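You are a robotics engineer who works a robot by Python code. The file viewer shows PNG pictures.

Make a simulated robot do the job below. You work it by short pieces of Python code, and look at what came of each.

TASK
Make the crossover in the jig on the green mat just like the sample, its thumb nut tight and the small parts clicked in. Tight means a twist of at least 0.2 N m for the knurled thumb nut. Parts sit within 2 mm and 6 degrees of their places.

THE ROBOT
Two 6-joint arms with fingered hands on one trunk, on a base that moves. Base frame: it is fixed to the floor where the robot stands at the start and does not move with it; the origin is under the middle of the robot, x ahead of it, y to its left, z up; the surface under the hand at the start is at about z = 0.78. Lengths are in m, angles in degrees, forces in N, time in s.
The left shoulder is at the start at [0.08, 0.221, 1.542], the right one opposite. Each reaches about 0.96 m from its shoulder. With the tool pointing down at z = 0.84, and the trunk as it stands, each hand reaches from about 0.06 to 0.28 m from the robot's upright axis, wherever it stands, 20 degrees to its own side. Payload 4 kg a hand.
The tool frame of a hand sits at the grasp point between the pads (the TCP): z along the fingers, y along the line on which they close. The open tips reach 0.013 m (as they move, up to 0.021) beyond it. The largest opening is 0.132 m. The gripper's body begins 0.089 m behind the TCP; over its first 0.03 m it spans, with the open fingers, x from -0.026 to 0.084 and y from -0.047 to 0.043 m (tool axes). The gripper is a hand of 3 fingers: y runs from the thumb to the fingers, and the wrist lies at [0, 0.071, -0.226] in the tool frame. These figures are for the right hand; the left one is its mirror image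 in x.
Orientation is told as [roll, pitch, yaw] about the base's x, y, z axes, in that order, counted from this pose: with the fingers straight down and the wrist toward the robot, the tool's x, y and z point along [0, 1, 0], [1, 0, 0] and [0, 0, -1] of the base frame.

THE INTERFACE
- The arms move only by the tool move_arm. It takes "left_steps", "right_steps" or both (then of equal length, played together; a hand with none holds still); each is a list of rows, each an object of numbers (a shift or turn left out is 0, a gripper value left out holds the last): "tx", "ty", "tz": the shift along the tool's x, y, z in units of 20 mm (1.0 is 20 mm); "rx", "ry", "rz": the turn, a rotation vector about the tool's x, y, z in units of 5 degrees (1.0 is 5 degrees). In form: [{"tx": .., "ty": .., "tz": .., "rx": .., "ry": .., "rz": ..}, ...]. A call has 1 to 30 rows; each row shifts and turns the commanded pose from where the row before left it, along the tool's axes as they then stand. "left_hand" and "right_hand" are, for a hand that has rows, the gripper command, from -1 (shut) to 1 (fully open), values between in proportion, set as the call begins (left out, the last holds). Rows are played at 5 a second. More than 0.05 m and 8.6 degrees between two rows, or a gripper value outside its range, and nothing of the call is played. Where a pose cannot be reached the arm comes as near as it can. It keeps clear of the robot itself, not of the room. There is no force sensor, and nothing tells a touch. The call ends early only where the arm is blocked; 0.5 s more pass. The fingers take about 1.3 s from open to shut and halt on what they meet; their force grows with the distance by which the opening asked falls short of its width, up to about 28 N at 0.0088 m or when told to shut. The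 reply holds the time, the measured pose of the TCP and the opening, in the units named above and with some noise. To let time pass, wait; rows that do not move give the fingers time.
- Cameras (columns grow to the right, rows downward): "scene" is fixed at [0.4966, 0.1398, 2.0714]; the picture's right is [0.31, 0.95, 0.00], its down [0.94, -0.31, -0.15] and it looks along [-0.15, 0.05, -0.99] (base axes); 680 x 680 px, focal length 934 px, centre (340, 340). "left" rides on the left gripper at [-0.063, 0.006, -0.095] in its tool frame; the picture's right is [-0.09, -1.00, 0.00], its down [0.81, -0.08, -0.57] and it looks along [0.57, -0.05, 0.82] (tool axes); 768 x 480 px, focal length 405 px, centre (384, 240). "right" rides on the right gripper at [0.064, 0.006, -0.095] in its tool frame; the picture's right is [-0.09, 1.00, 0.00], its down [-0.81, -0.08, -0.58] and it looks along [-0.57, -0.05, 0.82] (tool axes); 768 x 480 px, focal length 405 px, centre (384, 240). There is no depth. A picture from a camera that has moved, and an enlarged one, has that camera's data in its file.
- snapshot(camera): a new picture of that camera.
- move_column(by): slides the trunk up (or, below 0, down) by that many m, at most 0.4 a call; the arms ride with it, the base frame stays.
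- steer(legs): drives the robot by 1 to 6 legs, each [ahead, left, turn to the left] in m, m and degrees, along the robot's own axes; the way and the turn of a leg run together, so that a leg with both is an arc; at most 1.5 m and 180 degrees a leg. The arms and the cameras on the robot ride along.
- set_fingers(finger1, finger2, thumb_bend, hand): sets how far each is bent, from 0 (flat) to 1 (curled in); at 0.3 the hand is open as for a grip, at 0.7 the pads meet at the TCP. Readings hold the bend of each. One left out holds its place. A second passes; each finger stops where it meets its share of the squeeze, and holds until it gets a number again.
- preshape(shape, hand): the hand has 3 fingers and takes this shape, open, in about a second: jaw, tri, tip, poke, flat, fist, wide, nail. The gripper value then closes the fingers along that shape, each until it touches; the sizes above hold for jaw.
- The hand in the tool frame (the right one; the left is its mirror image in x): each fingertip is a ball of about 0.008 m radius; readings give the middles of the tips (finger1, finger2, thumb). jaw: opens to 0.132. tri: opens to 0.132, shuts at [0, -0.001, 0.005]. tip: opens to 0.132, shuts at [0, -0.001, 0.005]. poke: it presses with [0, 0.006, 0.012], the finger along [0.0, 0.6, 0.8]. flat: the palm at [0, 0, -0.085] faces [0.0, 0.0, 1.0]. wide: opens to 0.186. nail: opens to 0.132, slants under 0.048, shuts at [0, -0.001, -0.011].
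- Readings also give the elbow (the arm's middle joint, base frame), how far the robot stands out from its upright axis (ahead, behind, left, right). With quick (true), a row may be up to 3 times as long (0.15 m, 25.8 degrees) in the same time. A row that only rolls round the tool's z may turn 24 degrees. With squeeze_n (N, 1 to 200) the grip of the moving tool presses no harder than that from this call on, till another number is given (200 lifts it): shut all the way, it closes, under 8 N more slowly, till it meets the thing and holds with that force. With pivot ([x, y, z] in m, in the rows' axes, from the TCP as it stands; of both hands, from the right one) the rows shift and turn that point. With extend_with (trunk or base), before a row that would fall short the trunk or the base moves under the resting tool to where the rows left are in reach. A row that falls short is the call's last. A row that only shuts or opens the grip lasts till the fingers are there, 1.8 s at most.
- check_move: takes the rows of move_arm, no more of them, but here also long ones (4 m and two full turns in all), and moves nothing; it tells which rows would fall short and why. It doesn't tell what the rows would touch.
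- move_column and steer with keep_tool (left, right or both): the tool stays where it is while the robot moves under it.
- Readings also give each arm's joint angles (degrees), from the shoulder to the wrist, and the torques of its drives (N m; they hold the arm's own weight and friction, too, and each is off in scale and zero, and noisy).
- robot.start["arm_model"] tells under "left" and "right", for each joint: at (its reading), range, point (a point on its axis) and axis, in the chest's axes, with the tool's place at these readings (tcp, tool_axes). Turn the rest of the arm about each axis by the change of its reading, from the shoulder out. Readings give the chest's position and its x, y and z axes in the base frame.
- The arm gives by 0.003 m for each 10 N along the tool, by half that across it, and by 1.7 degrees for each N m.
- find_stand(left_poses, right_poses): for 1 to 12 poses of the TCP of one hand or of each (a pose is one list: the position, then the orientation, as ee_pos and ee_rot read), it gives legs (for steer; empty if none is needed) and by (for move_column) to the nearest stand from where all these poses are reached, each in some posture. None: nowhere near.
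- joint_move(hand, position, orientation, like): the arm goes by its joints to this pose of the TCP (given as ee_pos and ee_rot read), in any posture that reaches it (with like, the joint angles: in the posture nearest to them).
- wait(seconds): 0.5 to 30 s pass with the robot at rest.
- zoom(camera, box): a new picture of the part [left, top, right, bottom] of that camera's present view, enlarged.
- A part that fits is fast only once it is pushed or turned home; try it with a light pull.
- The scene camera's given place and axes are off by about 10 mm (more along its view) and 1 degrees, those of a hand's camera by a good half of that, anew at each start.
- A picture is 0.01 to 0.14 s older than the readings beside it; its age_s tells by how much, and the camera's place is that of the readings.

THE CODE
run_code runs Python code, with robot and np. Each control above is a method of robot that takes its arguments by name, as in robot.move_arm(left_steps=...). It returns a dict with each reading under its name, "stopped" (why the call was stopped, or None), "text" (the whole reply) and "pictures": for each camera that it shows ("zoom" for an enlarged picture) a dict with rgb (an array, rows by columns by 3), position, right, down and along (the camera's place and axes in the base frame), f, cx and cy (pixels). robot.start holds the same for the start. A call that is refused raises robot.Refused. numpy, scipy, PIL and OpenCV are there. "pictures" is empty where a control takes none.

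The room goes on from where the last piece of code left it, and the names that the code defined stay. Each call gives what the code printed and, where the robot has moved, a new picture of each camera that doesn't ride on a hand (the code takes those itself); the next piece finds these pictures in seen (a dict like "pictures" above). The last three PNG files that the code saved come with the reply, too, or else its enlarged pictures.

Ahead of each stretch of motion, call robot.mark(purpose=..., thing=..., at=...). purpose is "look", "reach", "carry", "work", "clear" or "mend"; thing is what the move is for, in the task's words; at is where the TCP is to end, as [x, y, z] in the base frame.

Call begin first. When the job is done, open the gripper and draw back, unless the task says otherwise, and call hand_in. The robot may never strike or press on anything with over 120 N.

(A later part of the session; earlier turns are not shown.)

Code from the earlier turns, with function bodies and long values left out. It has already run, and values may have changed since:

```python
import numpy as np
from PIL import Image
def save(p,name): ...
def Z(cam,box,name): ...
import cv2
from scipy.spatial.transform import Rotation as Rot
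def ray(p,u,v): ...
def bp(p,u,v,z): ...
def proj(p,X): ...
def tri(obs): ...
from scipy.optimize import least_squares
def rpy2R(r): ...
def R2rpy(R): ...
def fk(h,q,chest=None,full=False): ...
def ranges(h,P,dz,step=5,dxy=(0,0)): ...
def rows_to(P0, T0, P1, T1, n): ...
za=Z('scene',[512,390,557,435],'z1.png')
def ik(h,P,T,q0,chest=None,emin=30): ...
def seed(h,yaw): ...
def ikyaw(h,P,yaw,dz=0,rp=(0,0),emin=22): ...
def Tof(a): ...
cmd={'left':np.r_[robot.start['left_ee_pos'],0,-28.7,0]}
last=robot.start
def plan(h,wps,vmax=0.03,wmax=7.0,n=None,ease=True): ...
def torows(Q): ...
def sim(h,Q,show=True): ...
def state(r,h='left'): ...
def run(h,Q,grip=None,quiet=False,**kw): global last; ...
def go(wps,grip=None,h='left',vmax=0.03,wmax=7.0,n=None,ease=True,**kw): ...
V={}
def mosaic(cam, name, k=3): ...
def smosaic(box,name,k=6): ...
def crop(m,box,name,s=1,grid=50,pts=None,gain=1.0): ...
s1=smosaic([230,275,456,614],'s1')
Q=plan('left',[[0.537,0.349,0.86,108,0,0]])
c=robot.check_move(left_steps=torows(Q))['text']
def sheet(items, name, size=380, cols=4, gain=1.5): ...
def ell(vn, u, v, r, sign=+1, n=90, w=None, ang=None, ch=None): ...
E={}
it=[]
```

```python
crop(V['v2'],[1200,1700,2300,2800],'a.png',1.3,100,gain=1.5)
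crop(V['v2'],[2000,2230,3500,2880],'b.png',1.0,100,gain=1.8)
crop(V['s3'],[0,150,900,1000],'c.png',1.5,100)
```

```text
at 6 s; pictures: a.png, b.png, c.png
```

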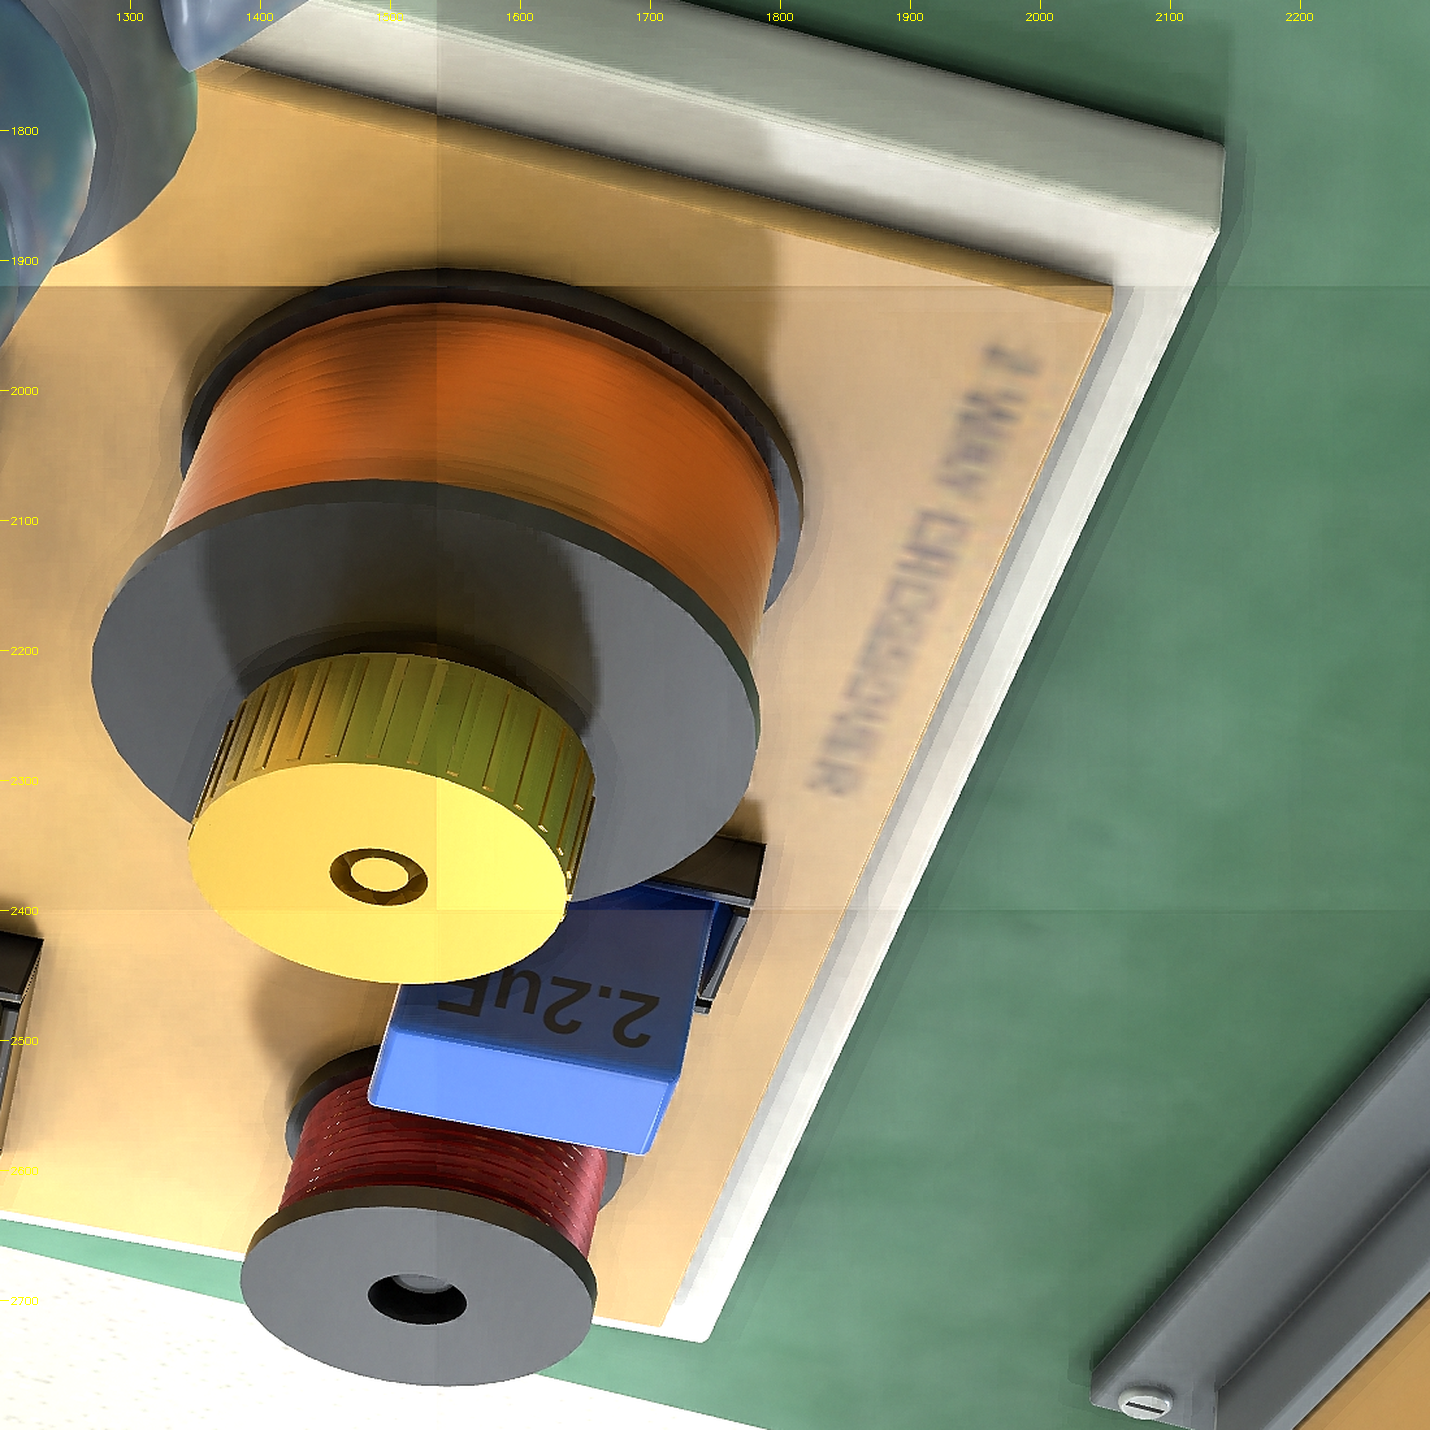

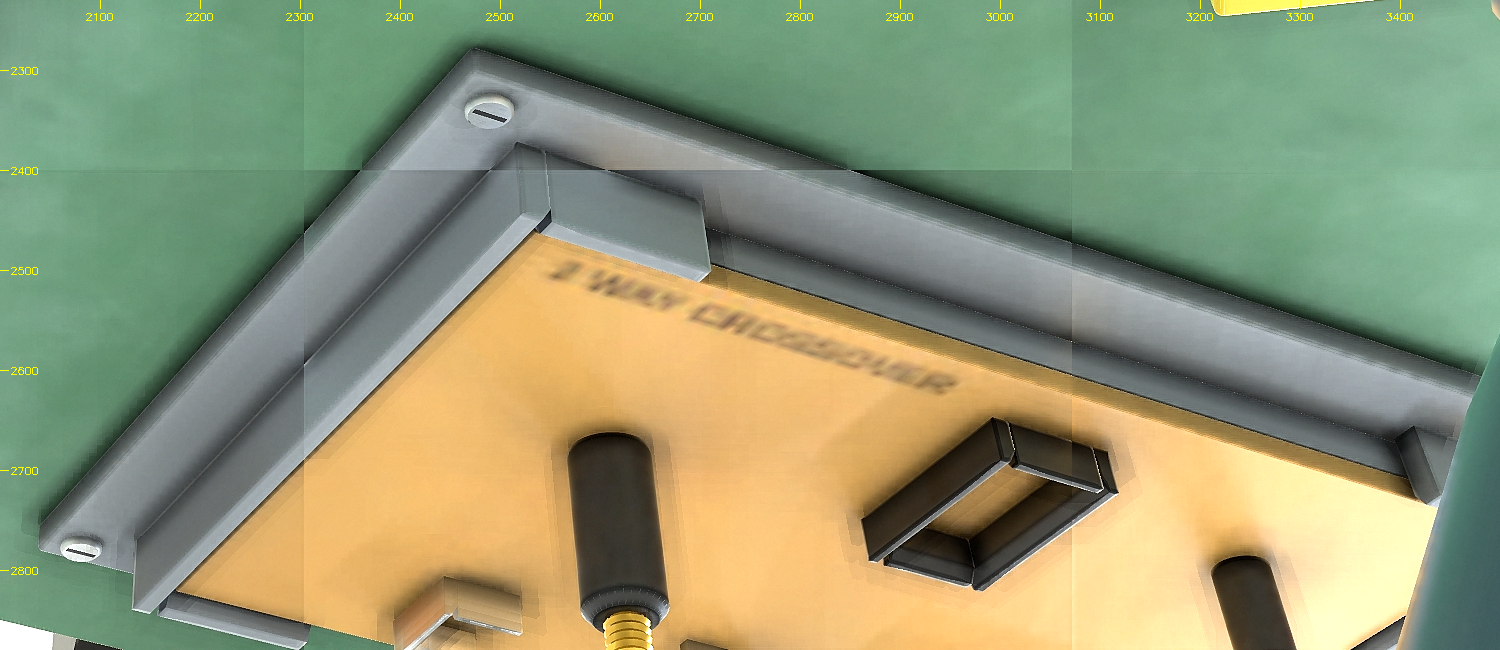

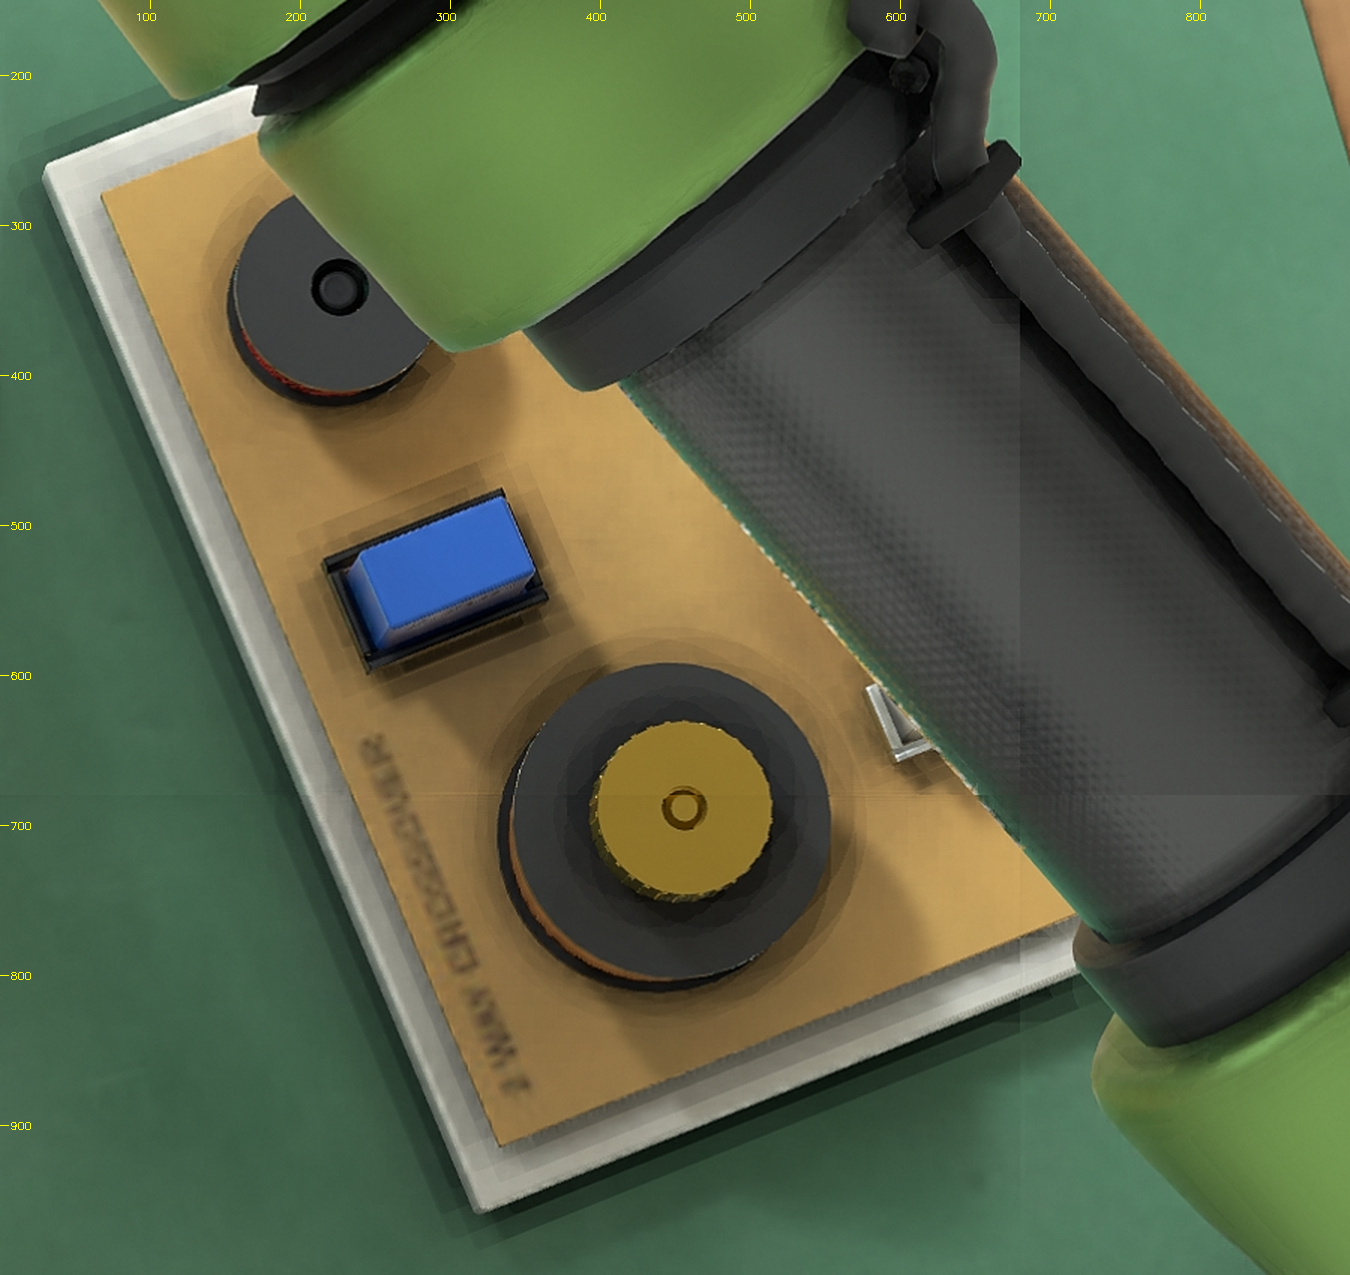

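```python
za['cam']='scene';V['za']=za
OBS={}
def ob(n,vn,u,v,s=2.0): OBS.setdefault(n,{})[vn]=(float(u),float(v),s)
for n in ['large','purple']:
    for vn in ['v0','v1','v2']: ob(n,vn,*E[n][vn][0],1.0)
ob('large','s2',1204+(1343-1140)/2,1161+192/2,1.0);ob('purple','s2',808,1292.2,1.0)
for n,(u,v) in dict(A=(77,186),B=(280,193),C=(289,276),D=(89,267),A0=(104,106),B0=(299,107)).items(): ob('b'+n,'v0',3194+u,1490+v,2.5)
for n,(u,v) in dict(A=(133,109),B=(290,273),C=(211,339),D=(51,182),A0=(176,36),B0=(328,188)).items(): ob('b'+n,'v1',2170+u,900+v,2.5)
for n,(u,v) in dict(D=(116,105),A=(261,102),B=(261,348),C=(125,350),A0=(254,32)).items(): ob('b'+n,'v2',2078+u/.76,620+v/.76,3.5)
for n,(u,v) in dict(E=(139,89),F=(217,97),G=(237,356),H=(162,342),E0=(153,28),F0=(228,37)).items(): ob('r'+n,'v0',3296+u,1988+v,2.5)
for n,(u,v) in dict(E=(260,103),F=(314,157),G=(89,334),H=(35,283),E0=(294,47),F0=(348,101)).items(): ob('r'+n,'v1',1745+u,1310+v,2.5)
ob('rH','v2',790,908,3.5);ob('rG','v2',835,1024,3.5);ob('rE','v2',1450,913,3.5);ob('rE0','v2',1499,839,3.5)
for n,(u,v) in dict(G=(499,130),H=(570,208),E=(193,555),F=(121,478)).items(): ob('r'+n,'za',u,v,3)
for n,a,b,c in [('snut',(686,658),(379,877),(684.5,807)),('scoil',(1042,982),(417.5,1299),(339.5,287)),('sb1',(930,207),(1110,314),(499,1143)),('sb2',(1279,997),(661,1326),(101,195)),
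   ('sbl1',(1021,770),(679,1081),(387,628)),('sbl2',(1052,830),(644,1155),(357,550)),('sbl3',(882,838),(368,1103),(504,494)),('sbl4',(851,779),(392,1029),(535,571))]:
    s=1.2 if n in('snut','scoil','sb1','sb2') else 2
    ob(n,'v1',1900+a[0],1650+a[1],s);ob(n,'v2',1200+b[0]/1.3,1700+b[1]/1.3,s);ob(n,'s3',c[0]/1.5,150+c[1]/1.5,s*.7)
ob('sp0','v1',1900+961,1650+86);ob('sp0','v2',2143,1812)
ob('scPP','v2',2489.5,2346,1.2);ob('scPP','s1',944.6,562.7,.8)
def toolT(m): 
    # tool pose that belongs to the picture (from its nominal camera pose)
    C=np.array([m['right'],m['down'],m['along']]).T;U,_,Wt=np.linalg.svd(C);C=U@Wt
    T=C@CN.T;return np.array(m['position'])-T@cn,T
# nominal mounting, from the pictures and readings
cs=[];Cs=[]
for vn in ['v0','v1','v2']:
    m=V[vn];T=rpy2R(m['rot']);cs.append(T.T@(np.array(m['position'])-m['ee']));Cs.append(T.T@np.array([m['right'],m['down'],m['along']]).T)
print(np.array(cs));cn=np.mean(cs,0);U,_,Wt=np.linalg.svd(np.mean(Cs,0));CN=U@Wt;print(CN.T)
CAL=dict(he=np.zeros(6),sc=np.zeros(6),dv={})
def camof(m,he,sc,dv=None):
    if m['cam']=='scene':
        C=np.array([m['right'],m['down'],m['along']]).T;U,_,Wt=np.linalg.svd(C);C=U@Wt
        C=Rot.from_rotvec(sc[3:]).as_matrix()@C;o=np.array(m['position'])+sc[:3]
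    else:
        P,T=toolT(m)
        if dv is not None: P=P+dv[:3];T=Rot.from_rotvec(dv[3:]).as_matrix()@T
        o=P+T@(cn+he[:3]);C=T@Rot.from_rotvec(he[3:]).as_matrix()@CN
    return dict(position=o,right=C[:,0],down=C[:,1],along=C[:,2],f=m['f'],cx=m['cx'],cy=m['cy'])
def cam(vn,adj=True): return camof(V[vn],CAL['he'],CAL['sc'],CAL['dv'].get(vn) if adj else None)
def tool(vn,adj=True):
    P,T=toolT(V[vn]);dv=CAL['dv'].get(vn)
    if adj and dv is not None: P=P+dv[:3];T=Rot.from_rotvec(dv[3:]).as_matrix()@T
    return P,T
PT={};EXTRA=[]
def BA(sp=0.0004,sr=0.1,verbose=True):
    names=[n for n in OBS if len(OBS[n])>1];allv=sorted({v for n in names for v in OBS[n]});hv=[v for v in allv if V[v]['cam']!='scene']
    X0=[PT[n] if n in PT else tri([(cam(v),o[0],o[1]) for v,o in OBS[n].items()])[0] for n in names]
    x0=np.r_[CAL['he'],CAL['sc'],np.concatenate([CAL['dv'].get(v,np.zeros(6)) for v in hv]),np.ravel(X0)]
    def un(x): return x[:6],x[6:12],{v:x[12+6*i:18+6*i] for i,v in enumerate(hv)},dict(zip(names,x[12+6*len(hv):].reshape(-1,3)))
    def f(x):
        he,sc,dv,X=un(x);cs={v:camof(V[v],he,sc,dv.get(v)) for v in allv}
        r=[(proj(cs[v],X[n])-o[:2])/o[2] for n in names for v,o in OBS[n].items()]
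        r+=[he[:3]/0.006,he[3:]/np.radians(.7),sc[:3]/0.012,sc[3:]/np.radians(1)]+[d/np.r_[[sp]*3,[np.radians(sr)]*3] for d in dv.values()]
        r+=[np.atleast_1d(e(he,X)) for e in EXTRA]
        return np.concatenate(r)
    s=least_squares(f,x0,x_scale=1e-3,loss='soft_l1',f_scale=2)
    he,sc,dv,X=un(s.x);CAL.update(he=he,sc=sc);CAL['dv'].update(dv);PT.update(X)
    sd=np.sqrt(np.diag(np.linalg.inv(s.jac.T@s.jac)))
    print('cost',round(2*s.cost,1),'dof',len(s.fun)-len(s.x),'he',(he[:3]*1000).round(2),np.degrees(he[3:]).round(2),'sd',(sd[:3]*1000).round(2),np.degrees(sd[3:6]).round(2))
    print('scene',(sc[:3]*1000).round(1),np.degrees(sc[3:]).round(2))
    for v in hv: print(' ',v,(dv[v][:3]*1000).round(2),np.degrees(dv[v][3:]).round(2))
    if verbose:
        for n in names: print(n,PT[n],' '.join(f"{v}:{(proj(cam(v),PT[n])-o[:2]).round(1)}" for v,o in OBS[n].items()))
BA()
def tipsin(m):
    t=m['tips'];return t
def ballpts(vn,c,r=0.008):
    P,T=tool(vn);C=cam(vn);X=P+T@c;d=X-C['position'];L=np.linalg.norm(d);d/=L;a=np.cross(d,[0,0,1.]);a/=np.linalg.norm(a);b=np.cross(d,a)
    rr=r*L/np.sqrt(L*L-r*r)
    return [proj(C,X+rr*(a*np.cos(t)+b*np.sin(t))) for t in np.linspace(0,2*np.pi,40)]
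it=[]
for vn in ['v0','v1','v2']:
    for c in V[vn]['tips']:
        p=ballpts(vn,c);it.append((vn,*np.mean(p,0),260,p))
sheet(it,'a.png',cols=3,size=400)
```

```text
[[-0.0625  0.0055 -0.0927]
 [-0.0612  0.0062 -0.0956]
 [-0.0636  0.0055 -0.0947]]
[[-0.0914 -0.9958  0.0002]
 [ 0.8144 -0.0749 -0.5755]
 [ 0.5731 -0.0525  0.8178]]
cost 22.9 dof 74 he [-5.72  0.21 -5.51] [ 0.07  0.03 -0.19] sd [1.81 1.69 3.47] [0.16 0.18 0.47]
scene [ 3.4  4.3 -0. ] [-0.13 -0.18 -0.33]
  v0 [-0.14  0.06  0.09] [0.04 0.04 0.01]
  v1 [ 0.28  0.01 -0.1 ] [-0.01 -0.08 -0.03]
  v2 [-0.13 -0.07  0.01] [-0.    0.04  0.02]
large [0.5489 0.2775 0.8028] v0:[-0.1 -0.1] v1:[ 0.1 -0.1] v2:[-0.1  0.2] s2:[ 0.4 -0.1]
purple [0.521  0.1698 0.797 ] v0:[0.1 0. ] v1:[-0.   0.2] v2:[ 0.1 -0.2] s2:[-0.2  0.4]
bA [0.5508 0.346  0.8014] v0:[ 1.  -0.7] v1:[-2.  -1.6] v2:[-0.1  2.2]
bB [0.5294 0.3362 0.8021] v0:[-1.7  0. ] v1:[ 1.5 -0.5] v2:[-2.   1.2]
bC [0.524  0.3477 0.8015] v0:[ 0.9 -0.1] v1:[-0.9  0.4] v2:[ 1.1 -0.7]
bD [0.5456 0.3576 0.8013] v0:[1.  0.1] v1:[-0.9 -0.7] v2:[0.5 0.4]
bA0 [0.5509 0.346  0.7819] v0:[-0.9  0.7] v1:[ 1.  -0.8] v2:[-1.1  0.7]
bB0 [0.5291 0.3366 0.7805] v0:[-0.1 -0.5] v1:[-0.2  0.4]
rE [0.5106 0.4043 0.795 ] v0:[2.  0.7] v1:[-1.6  0.8] v2:[-0.3 -2.4] za:[-2.4  1.2]
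rF [0.5019 0.4008 0.7946] v0:[-0.6  1.2] v1:[ 0.1 -1.1] za:[-0.9 -0.8]
rG [0.4834 0.4442 0.7951] v0:[-1.  -1.1] v1:[ 0.1 -0.6] v2:[-0.2  1.9] za:[ 0.6 -0.7]
rH [0.4922 0.4477 0.7953] v0:[1.2 0.2] v1:[0.5 2.2] v2:[ 0.9 -1.9] za:[1.1 1.2]
rE0 [0.5107 0.4044 0.7817] v0:[-0.9  0. ] v1:[ 1.2 -0.2] v2:[-1.   0.4]
rF0 [0.5015 0.4013 0.7811] v0:[0.  0.7] v1:[ 0.3 -0.5]
snut [0.39   0.3649 0.8292] v1:[0.2 0.1] v2:[-0.2 -0.1] s3:[-0.   0.1]
scoil [0.2961 0.3456 0.8102] v1:[ 0.2 -0.8] v2:[-0.5  0.5] s3:[-0.2  0.1]
sb1 [0.4263 0.3271 0.7936] v1:[-0.4  0.7] v2:[ 0.7 -0.5] s3:[ 0.  -0.3]
sb2 [0.2681 0.3181 0.794 ] v1:[0.1 0.2] v2:[-0.1 -0.1] s3:[0.  0.1]
sbl1 [0.3487 0.3346 0.8149] v1:[ 1.6 -0.5] v2:[0.3 0.3] s3:[ 1.9 -0.5]
sbl2 [0.3358 0.3341 0.8145] v1:[-0.3 -0.5] v2:[0.8 0.4] s3:[ 0.5 -0.5]
sbl3 [0.3349 0.3576 0.8147] v1:[-0.6 -0.4] v2:[-0.8  0.2] s3:[-1.3  0.4]
sbl4 [0.3476 0.3581 0.8152] v1:[-0.8  1.7] v2:[ 0.5 -1. ] s3:[-0.4  0.1]
sp0 [0.4347 0.3217 0.7814] v1:[ 0.  -0.5] v2:[-0.2  0.3]
scPP [0.3742 0.2535 0.7863] v2:[ 0.3 -0.1] s1:[ 0.2 -0.2]
at 6 s; pictures: a.png
```

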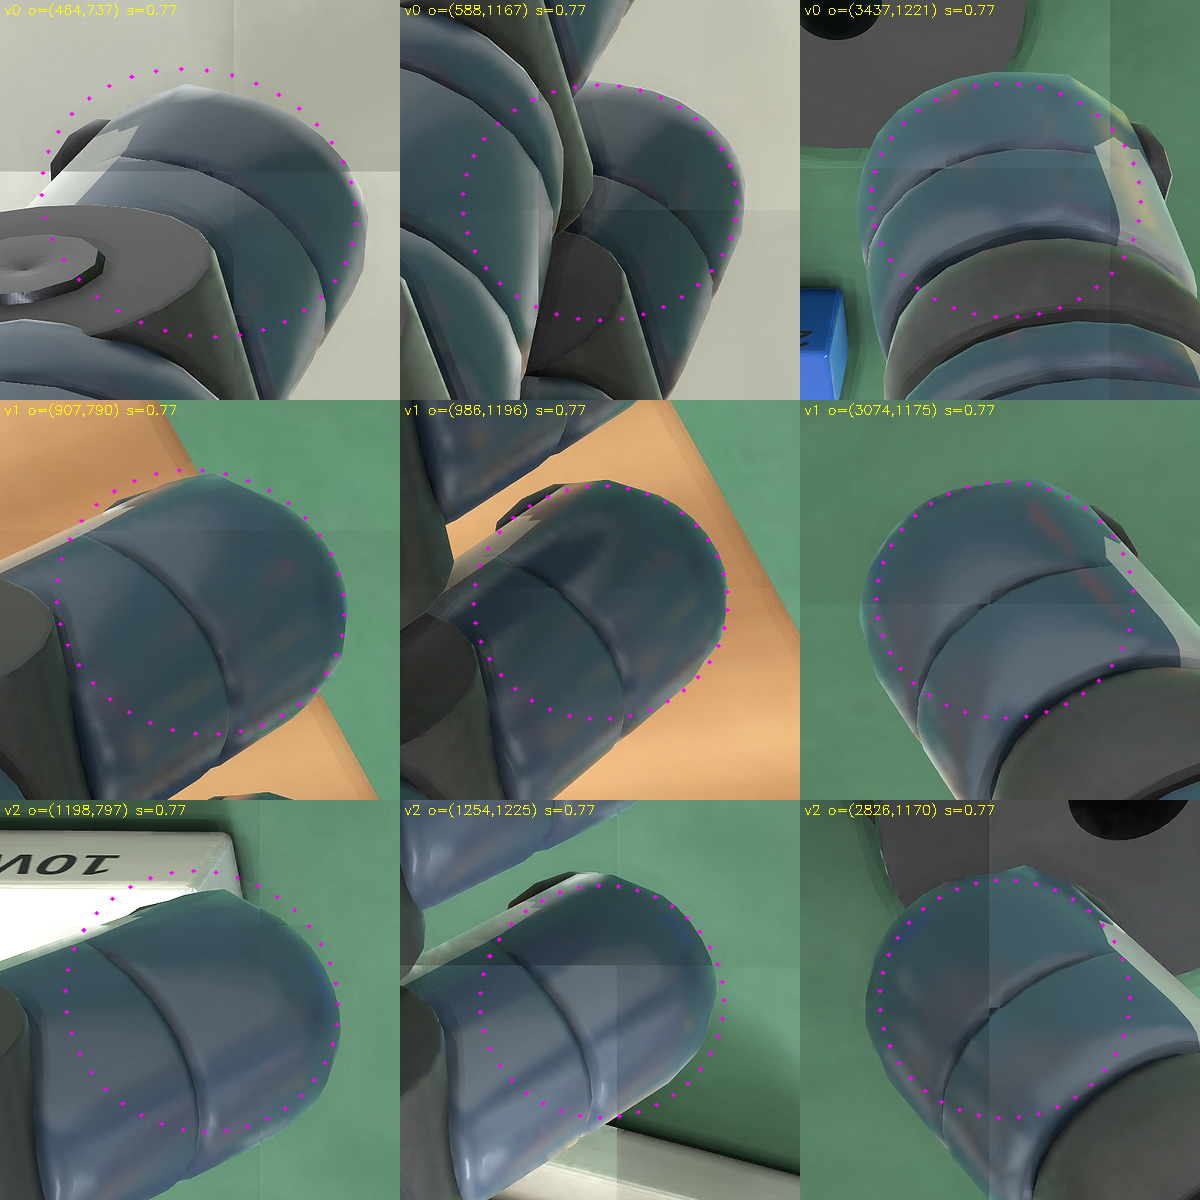

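```python
r=robot.snapshot(camera='left');p=r['pictures']['left'];print(p['position'],V['v2']['position'],p['age_s'],V['v2']['age_s'],V['v2']['ee'],V['v2']['cmd'])
print(robot.start['pictures'].keys(), seen.keys())
c=robot.check_move(left_steps=[{}]);print(c)
for vn in ['v0','v1','v2']:
    P,T=toolT(V[vn]);print(vn,P,V[vn]['ee'],V[vn]['cmd'][:3],R2rpy(T),V[vn]['rot'])
z=robot.zoom(camera='left',box=[0,0,128,80]);print(z['text'],z['pictures']['zoom']['position'])
```

```text
[0.5941 0.3741 0.9549] [0.5941 0.3741 0.9549] 0.042 0.042 [0.5355 0.3488 0.8602] [  0.537   0.349   0.86  108.      0.      0.   ]
dict_keys(['scene', 'right', 'left']) dict_keys(['scene'])
{'stopped': None, 'text': 'every row is in reach\nleft fingertips at the last pose, as now bent (base frame): [[0.535, 0.39, 0.855], [0.512, 0.383, 0.855], [0.549, 0.308, 0.856]]', 'every row is in reach': '', 'left fingertips at the last pose, as now bent (base frame)': [[0.535, 0.39, 0.855], [0.512, 0.383, 0.855], [0.549, 0.308, 0.856]], 'pictures': {}}
v0 [0.6059 0.2219 0.9889] [0.6055 0.2221 0.9907] [0.6055 0.2221 0.9907] [ -0.0894 -28.5814   0.0579] [  0.  -28.7   0. ]
v1 [0.5698 0.3037 0.9243] [0.5708 0.303  0.923 ] [0.57  0.305 0.925] [ -0.     -14.7755  62.0635] [  0.  -14.8  62.1]
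v2 [0.5365 0.3491 0.8607] [0.5355 0.3488 0.8602] [0.537 0.349 0.86 ] [  0.071    0.0569 108.0844] [  0.    0.2 108.1]
6.00 times; it has an f, cx and cy of its own [0.5941 0.3741 0.9549]
at 6 s; pictures: scene, 167_zoom.png
```

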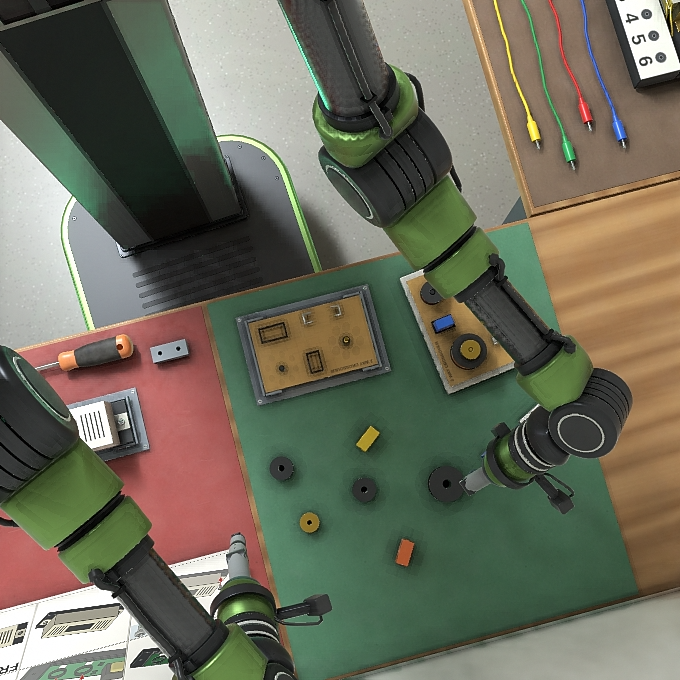

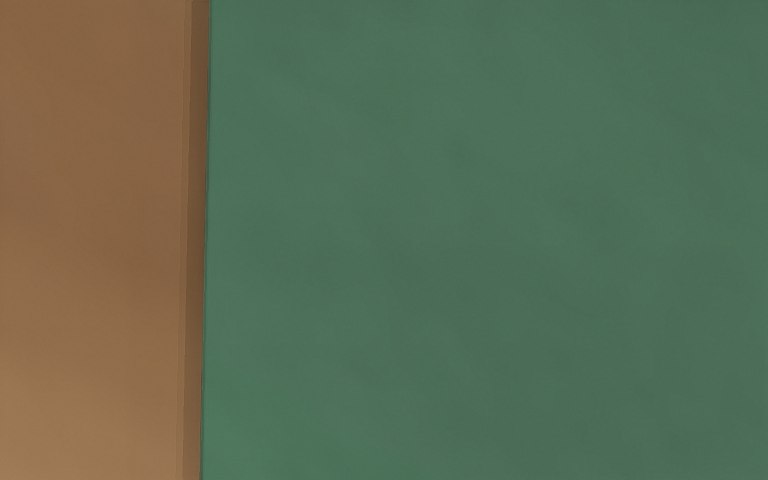

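```python
cn_old=cn.copy();cn=np.array([-0.0635,0.0058,-0.0945]);CAL['he'][:3]+=cn_old-cn
BA(verbose=False)
cb=np.mean([PT['b'+k] for k in 'ABCD'],0);print(cb)
def gv(op): return op/0.066-1
def now(name=None,k=None):
    # pose of the left tool from a picture's camera data
    p=robot.snapshot(camera='left')['pictures']['left'];p=dict(p);p['cam']='left';P,T=toolT(p);c=cmd['left']
    print('true',P,'err mm',((P-c[:3])*1000).round(2),'deg',np.degrees(Rot.from_matrix(T@Tof(c[3:]).T).as_rotvec()).round(2))
    if name: V[name]=p
    return P,T
def zm(name,box,cam_='left'):
    p=dict(robot.zoom(camera=cam_,box=box)['pictures']['zoom']);p['cam']=cam_
    if cam_!='scene': p.update(tips=np.array(last[cam_+'_fingertips']),cmd=cmd.get(cam_,np.zeros(6)).copy())
    V[name]=p;return p
def part(name,box,k=6):
    # mosaic of a part of the left view at full-view pixel coordinates times k
    w,hh=768//k,480//k;big=np.zeros((480*k,768*k,3),np.uint8)
    p=robot.snapshot(camera='left')['pictures']['left'];big[:]=cv2.resize(np.asarray(p['rgb']),(768*k,480*k),interpolation=cv2.INTER_CUBIC)
    for y in range(box[1],box[3],hh):
        for x in range(box[0],box[2],w):
            x=min(x,768-w);y=min(y,480-hh)
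            z=robot.zoom(camera='left',box=[x,y,x+w,y+hh])['pictures']['zoom'];big[y*k:y*k+480,x*k:x*k+768]=z['rgb']
    m=dict(p);m.update(rgb=big,f=z['f'],cx=384.*k,cy=240.*k,cam='left',tips=np.array(last['left_fingertips']),cmd=cmd['left'].copy());V[name]=m
    P,T=toolT(m);c=cmd['left'];print(name,'true',P,'err mm',((P-c[:3])*1000).round(2),'deg',np.degrees(Rot.from_matrix(T@Tof(c[3:]).T).as_rotvec()).round(2))
    return m
Q=plan('left',[[cb[0],cb[1],0.825,114.6,0,0],[cb[0],cb[1],0.8012,114.6,0,0]],vmax=0.012);sim('left',Q)
r=run('left',Q,grip=gv(0.03))
m=part('v3',[256,120,512,360]);crop(m,[1536,720,3072,2160],'a.png',0.8,100,gain=1.4,pts=[proj(cam('v3'),PT['b'+k]) for k in ['A','B','C','D','A0']])
```

```text
cost 22.9 dof 74 he [-5.72  0.21 -5.5 ] [ 0.07  0.03 -0.19] sd [1.81 1.69 3.47] [0.16 0.18 0.47]
scene [ 3.4  4.3 -0. ] [-0.13 -0.18 -0.33]
  v0 [-0.14  0.06  0.09] [0.04 0.04 0.01]
  v1 [ 0.28  0.01 -0.1 ] [-0.01 -0.08 -0.03]
  v2 [-0.13 -0.07  0.01] [-0.    0.04  0.02]
[0.5374 0.3469 0.8016]
n 6 qmin [ 24.  18.  42.  40. -84.  73.   0.] qmax [ 24.2  21.9  59.7  43.  -70.3  78.8   0. ] maxstep 4.5
t 7.2 stop None pos [0.5375 0.3457 0.7999] rot [0.4, 0.0, 114.3] err mm [ 0.1 -1.2 -1.3] deg [-0.17  0.36 -0.3 ]
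  open 0.029 tips [[-0.0121, 0.0214, 0.0048], [0.0116, 0.0223, 0.0046], [-0.0006, -0.0234, 0.0046]] bend [0.61, 0.61, 0.61]
  q [24.0, 21.3, 0.0, 43.9, 42.9, -71.1, 73.8] tau [0.69, 15.4, -0.18, 4.26, 0.46, -0.18, -0.22] chest [0.0051, 0.0014, 1.5412] R [0.6028, 0.0087, 0.9874]
v3 true [0.5367 0.347  0.801 ] err mm [-0.79  0.18 -0.21] deg [-0.26  0.35 -0.08]
at 7 s; pictures: scene, a.png
```

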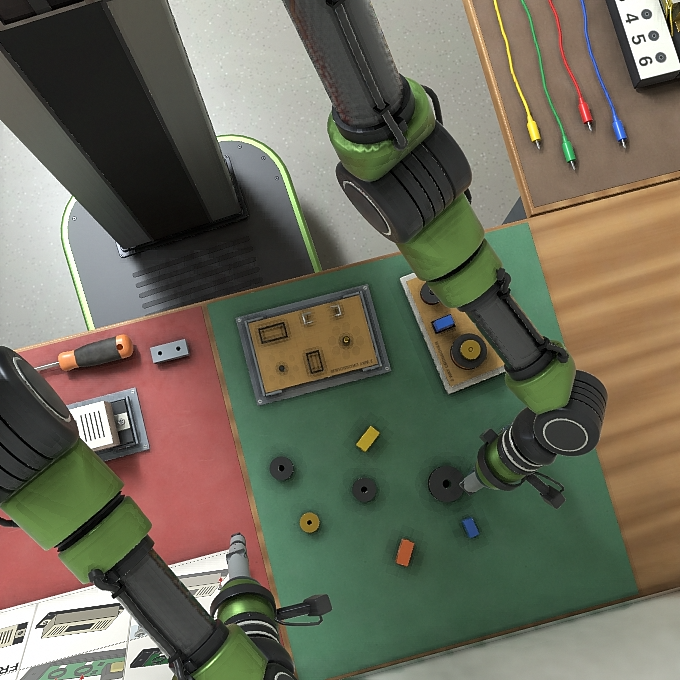

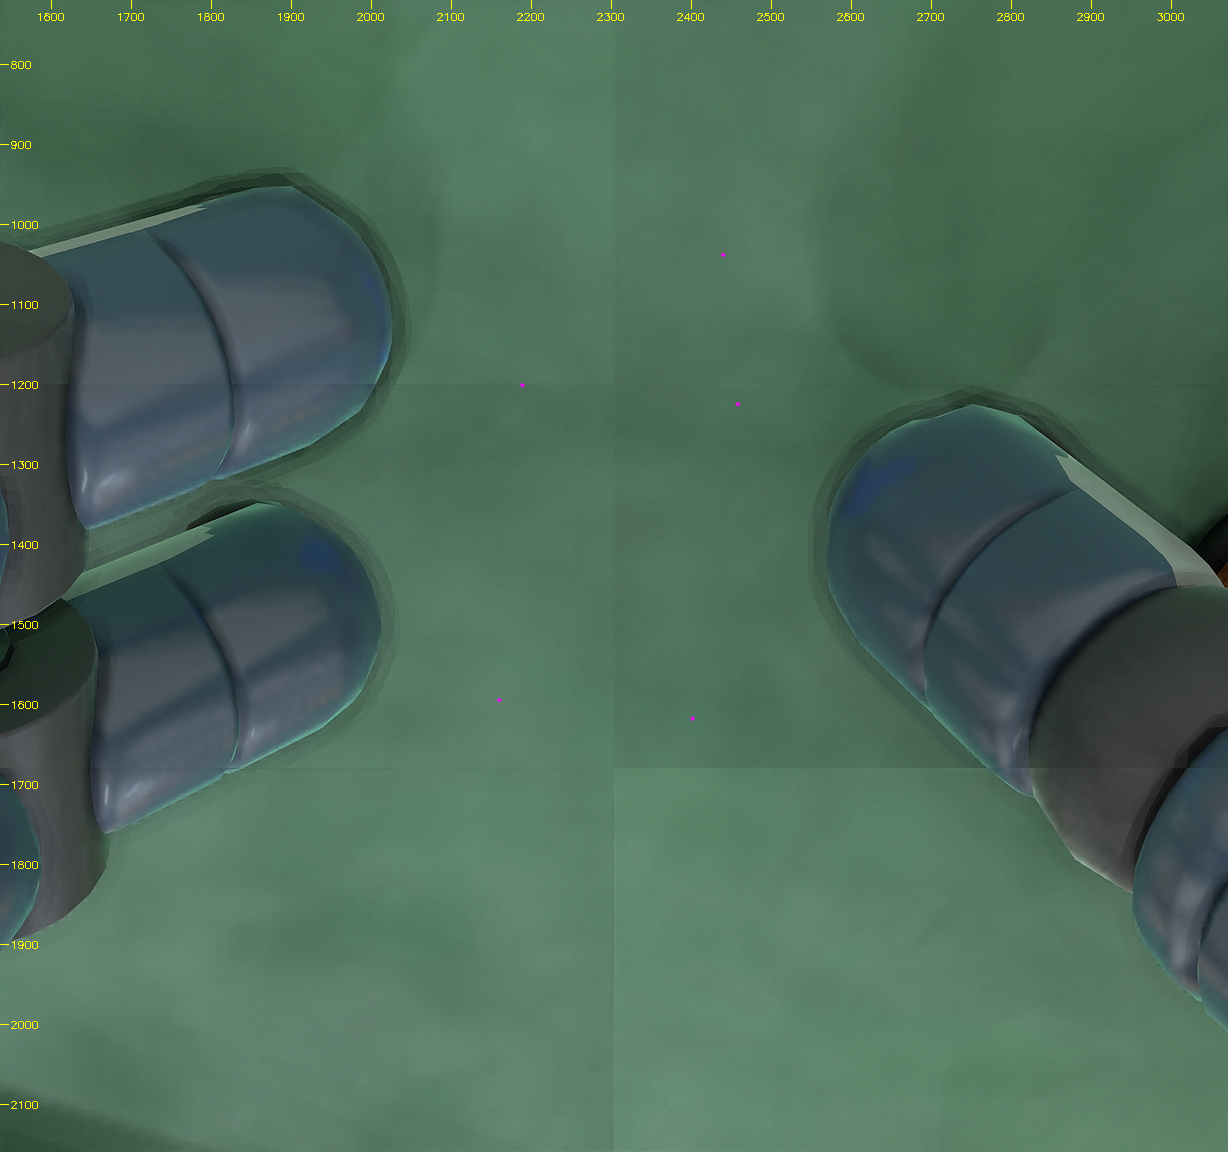

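```python
zb=zm('zb',[448,505,493,550],'scene');save(zb,'a.png')
m=mosaic('left','v3',6);Image.fromarray(m['rgb']).resize((1536,960),Image.LANCZOS).save('b.png')
zz=zm('zz',[250,400,570,600],'scene');save(zz,'c.png')
print(bp(cam('zb'),340,340,0.8015))
```

```text
[0.6132 0.288  0.8015]
at 7 s; pictures: a.png, b.png, c.png
```

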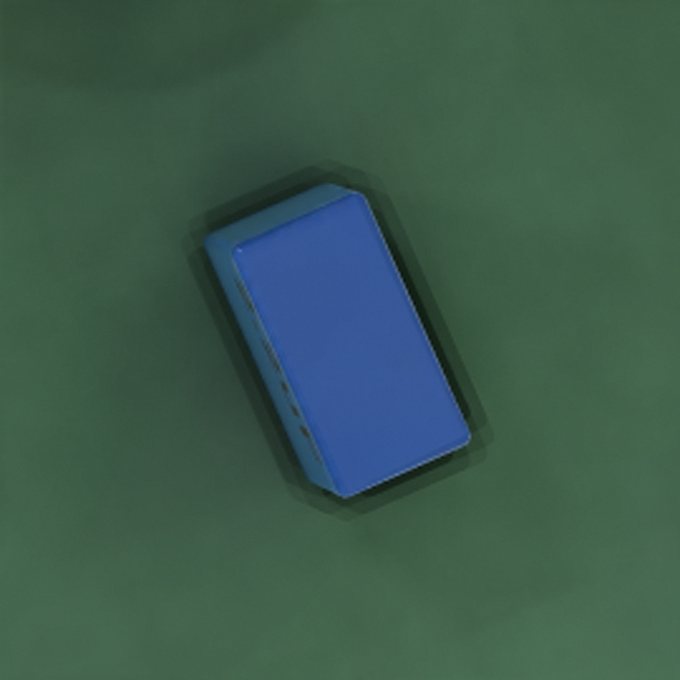

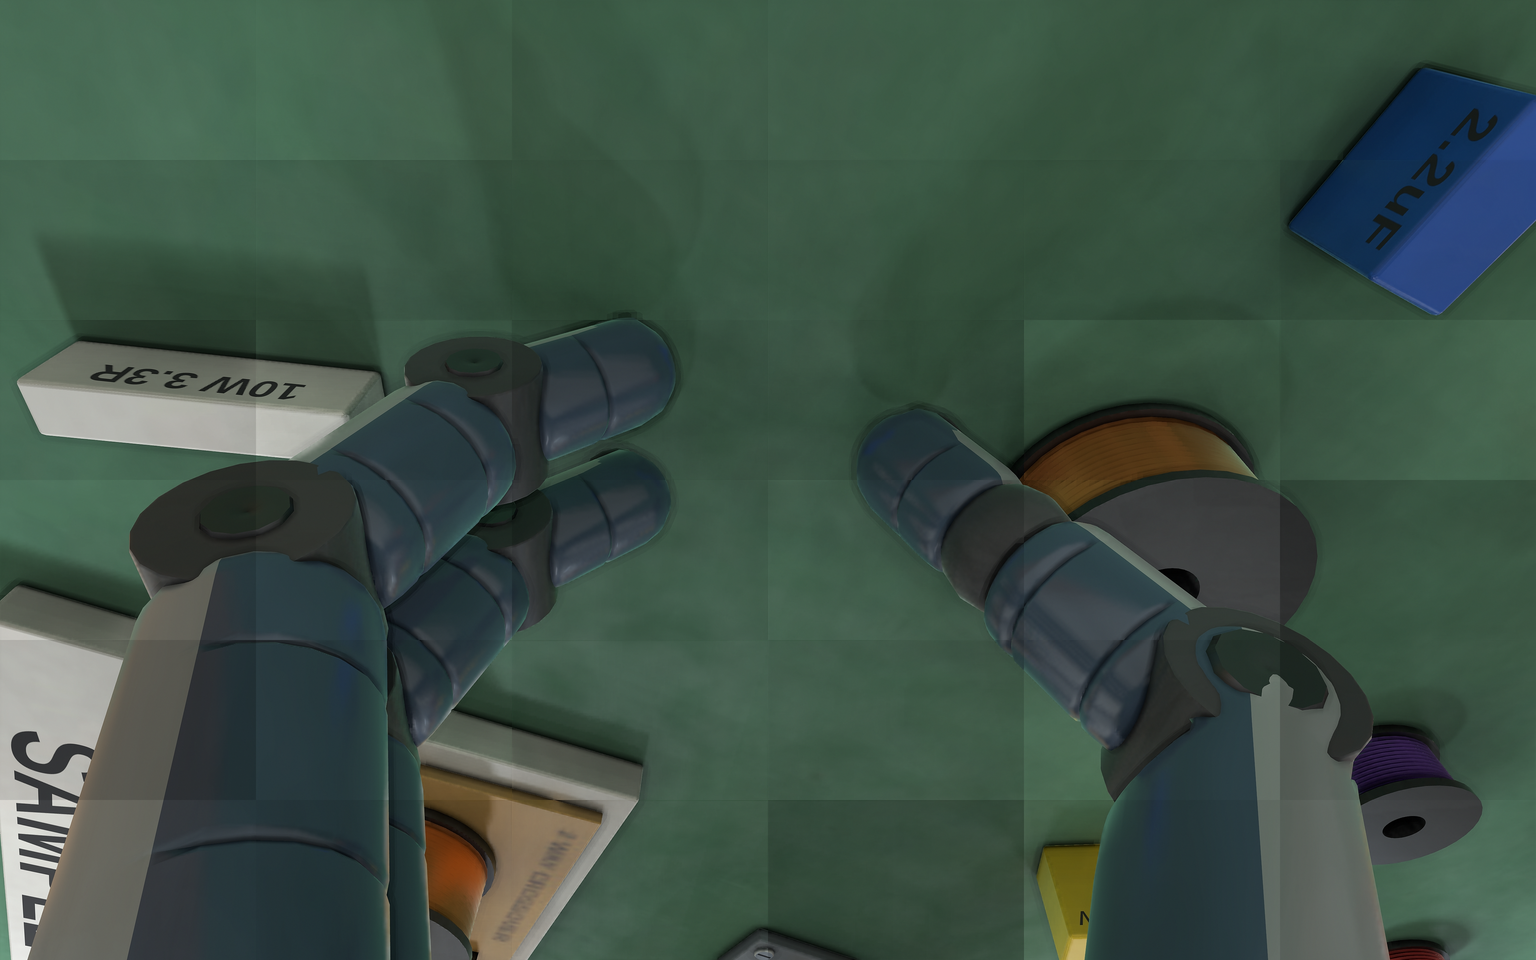

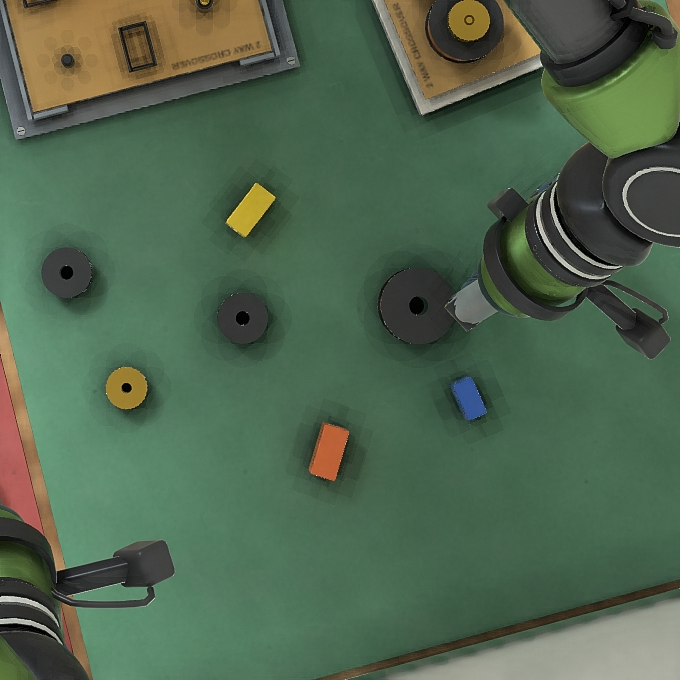

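```python
cs_=np.array([bp(cam('zb'),u,v,0.8015) for u,v in [(233,248),(364,192),(472,441),(343,499)]]);print(cs_,cs_.mean(0))
d=cs_[2]-cs_[1]+cs_[3]-cs_[0];print('ang',np.degrees(np.arctan2(d[1],d[0])))
h=np.array([bp(cam('v3'),u*3,v*3,z) for u,v,z in [(1421,67,.7812),(1286,226,.7812),(1371,277,.8015),(1438,317,.8015)]]);print(h,np.degrees(np.arctan2(*(h[0]-h[1])[1::-1])))
cmd['right']=np.array([0.6029,0.0087,0.9876,0,0,0.])
QR=plan('right',[[0.51,0.005,1.0,-12,-30,0],[0.44,-0.07,0.99,-80,-15,-4],[0.42,-0.13,0.96,-145,0,-10]],wmax=7.5)
o=sim('right',QR);print(o[::3].round(0))
print(robot.check_move(right_steps=torows(QR))['text'])
for a in QR[::2]:
    T=Tof(a[3:]);print(a[:3].round(3),(a[:3]+T@[-0.02,0.082,0.01]).round(3),(a[:3]+T@[0,-0.084,0.01]).round(3),(a[:3]+T@[0.085,0,-0.095]).round(3))
print(ikyaw('left',[0.613,0.288,0.801],96,-0.055),ikyaw('left',[0.613,0.288,0.89],96,0))
```

```text
[[0.6027 0.2818 0.8015]
 [0.6018 0.2944 0.8015]
 [0.6252 0.2961 0.8015]
 [0.6262 0.2836 0.8015]] [0.614  0.289  0.8015]
ang 4.307817340616574
[[0.6255 0.2973 0.7812]
 [0.6021 0.2955 0.7812]
 [0.6023 0.2954 0.8015]
 [0.6032 0.2829 0.8015]] 4.593798453536491
n 24 qmin [ -33.  -12.   26.    8. -115.   22.    0.] qmax [ -3.3  50.2 110.6  30.  -69.3 148.8  18.5] maxstep 32.7
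[[ -21.   50.   26.   15. -114.   22.    0.]
 [ -28.   18.   84.   10. -115.   37.    5.]
 [ -33.    9.   96.    9. -112.   52.    0.]
 [ -32.    8.   98.   14. -111.   74.    0.]
 [ -26.    6.  100.   21. -108.   95.    0.]
 [ -20.    3.  102.   27. -101.  112.    0.]
 [ -13.   -1.  105.   29.  -92.  126.    0.]
 [  -7.   -7.  109.   30.  -81.  139.    0.]
 [  -3.  -12.  111.   29.  -69.  149.    0.]]
right hand would fall short: row 1, 2, 3, 4, 5, 6, 7, 8, 9, 10, 11, 12, 13, 14, 15, 16, 17, 18, 19, 20, 21 (row 1: joint 5 at its end (1 is at the shoulder); short by 0.013 m and 5.0 degrees; another posture of the arm reaches the last pose; with extend_with the robot looks for a place from which the rows are in reach)
right fingertips at the last pose, as now bent (base frame): [[0.363, -0.183, 0.954], [0.349, -0.164, 0.958], [0.478, -0.088, 0.957]]
[0.603 0.009 0.988] [ 0.685 -0.011  0.978] [0.519 0.009 0.978] [0.603 0.094 1.083]
[0.565 0.008 0.994] [ 0.646 -0.016  1.004] [0.486 0.012 0.963] [0.546 0.094 1.086]
[0.523 0.006 0.999] [ 0.596 -0.025  1.029] [0.454 0.017 0.951] [0.492 0.097 1.083]
[0.498 0.002 1.   ] [ 0.565 -0.04   1.032] [0.433 0.022 0.95 ] [0.478 0.097 1.082]
[ 0.478 -0.011  0.999] [ 0.536 -0.066  1.028] [0.417 0.023 0.951] [0.483 0.085 1.082]
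[ 0.463 -0.029  0.996] [ 0.504 -0.099  1.021] [0.411 0.022 0.954] [0.498 0.059 1.081]
[ 0.45  -0.049  0.994] [ 0.471 -0.129  1.013] [0.414 0.017 0.956] [0.514 0.02  1.079]
[ 0.441 -0.067  0.991] [ 0.439 -0.151  1.004] [0.423 0.009 0.958] [ 0.525 -0.023  1.076]
[ 0.435 -0.081  0.987] [ 0.412 -0.163  0.996] [ 0.436 -0.002  0.959] [ 0.528 -0.065  1.072]
[ 0.429 -0.095  0.981] [ 0.386 -0.169  0.987] [ 0.45  -0.017  0.958] [ 0.523 -0.108  1.066]
[ 0.424 -0.108  0.974] [ 0.364 -0.169  0.975] [ 0.464 -0.036  0.956] [ 0.512 -0.149  1.057]
[ 0.421 -0.121  0.966] [ 0.348 -0.165  0.963] [ 0.478 -0.06   0.953] [ 0.494 -0.187  1.047]
[ 0.42 -0.13  0.96] [ 0.341 -0.159  0.954] [ 0.488 -0.08   0.95 ] [ 0.477 -0.212  1.039]
(array([ 14.7,  35.8,   0. ,  28.7,  40.9, -76.1,  67. ]), np.float64(0.0)) (array([ 14.7,  30.2,   0. ,  44.8,  39.7, -84.2,  73.9]), np.float64(0.0))
at 7 s; pictures: scene
```

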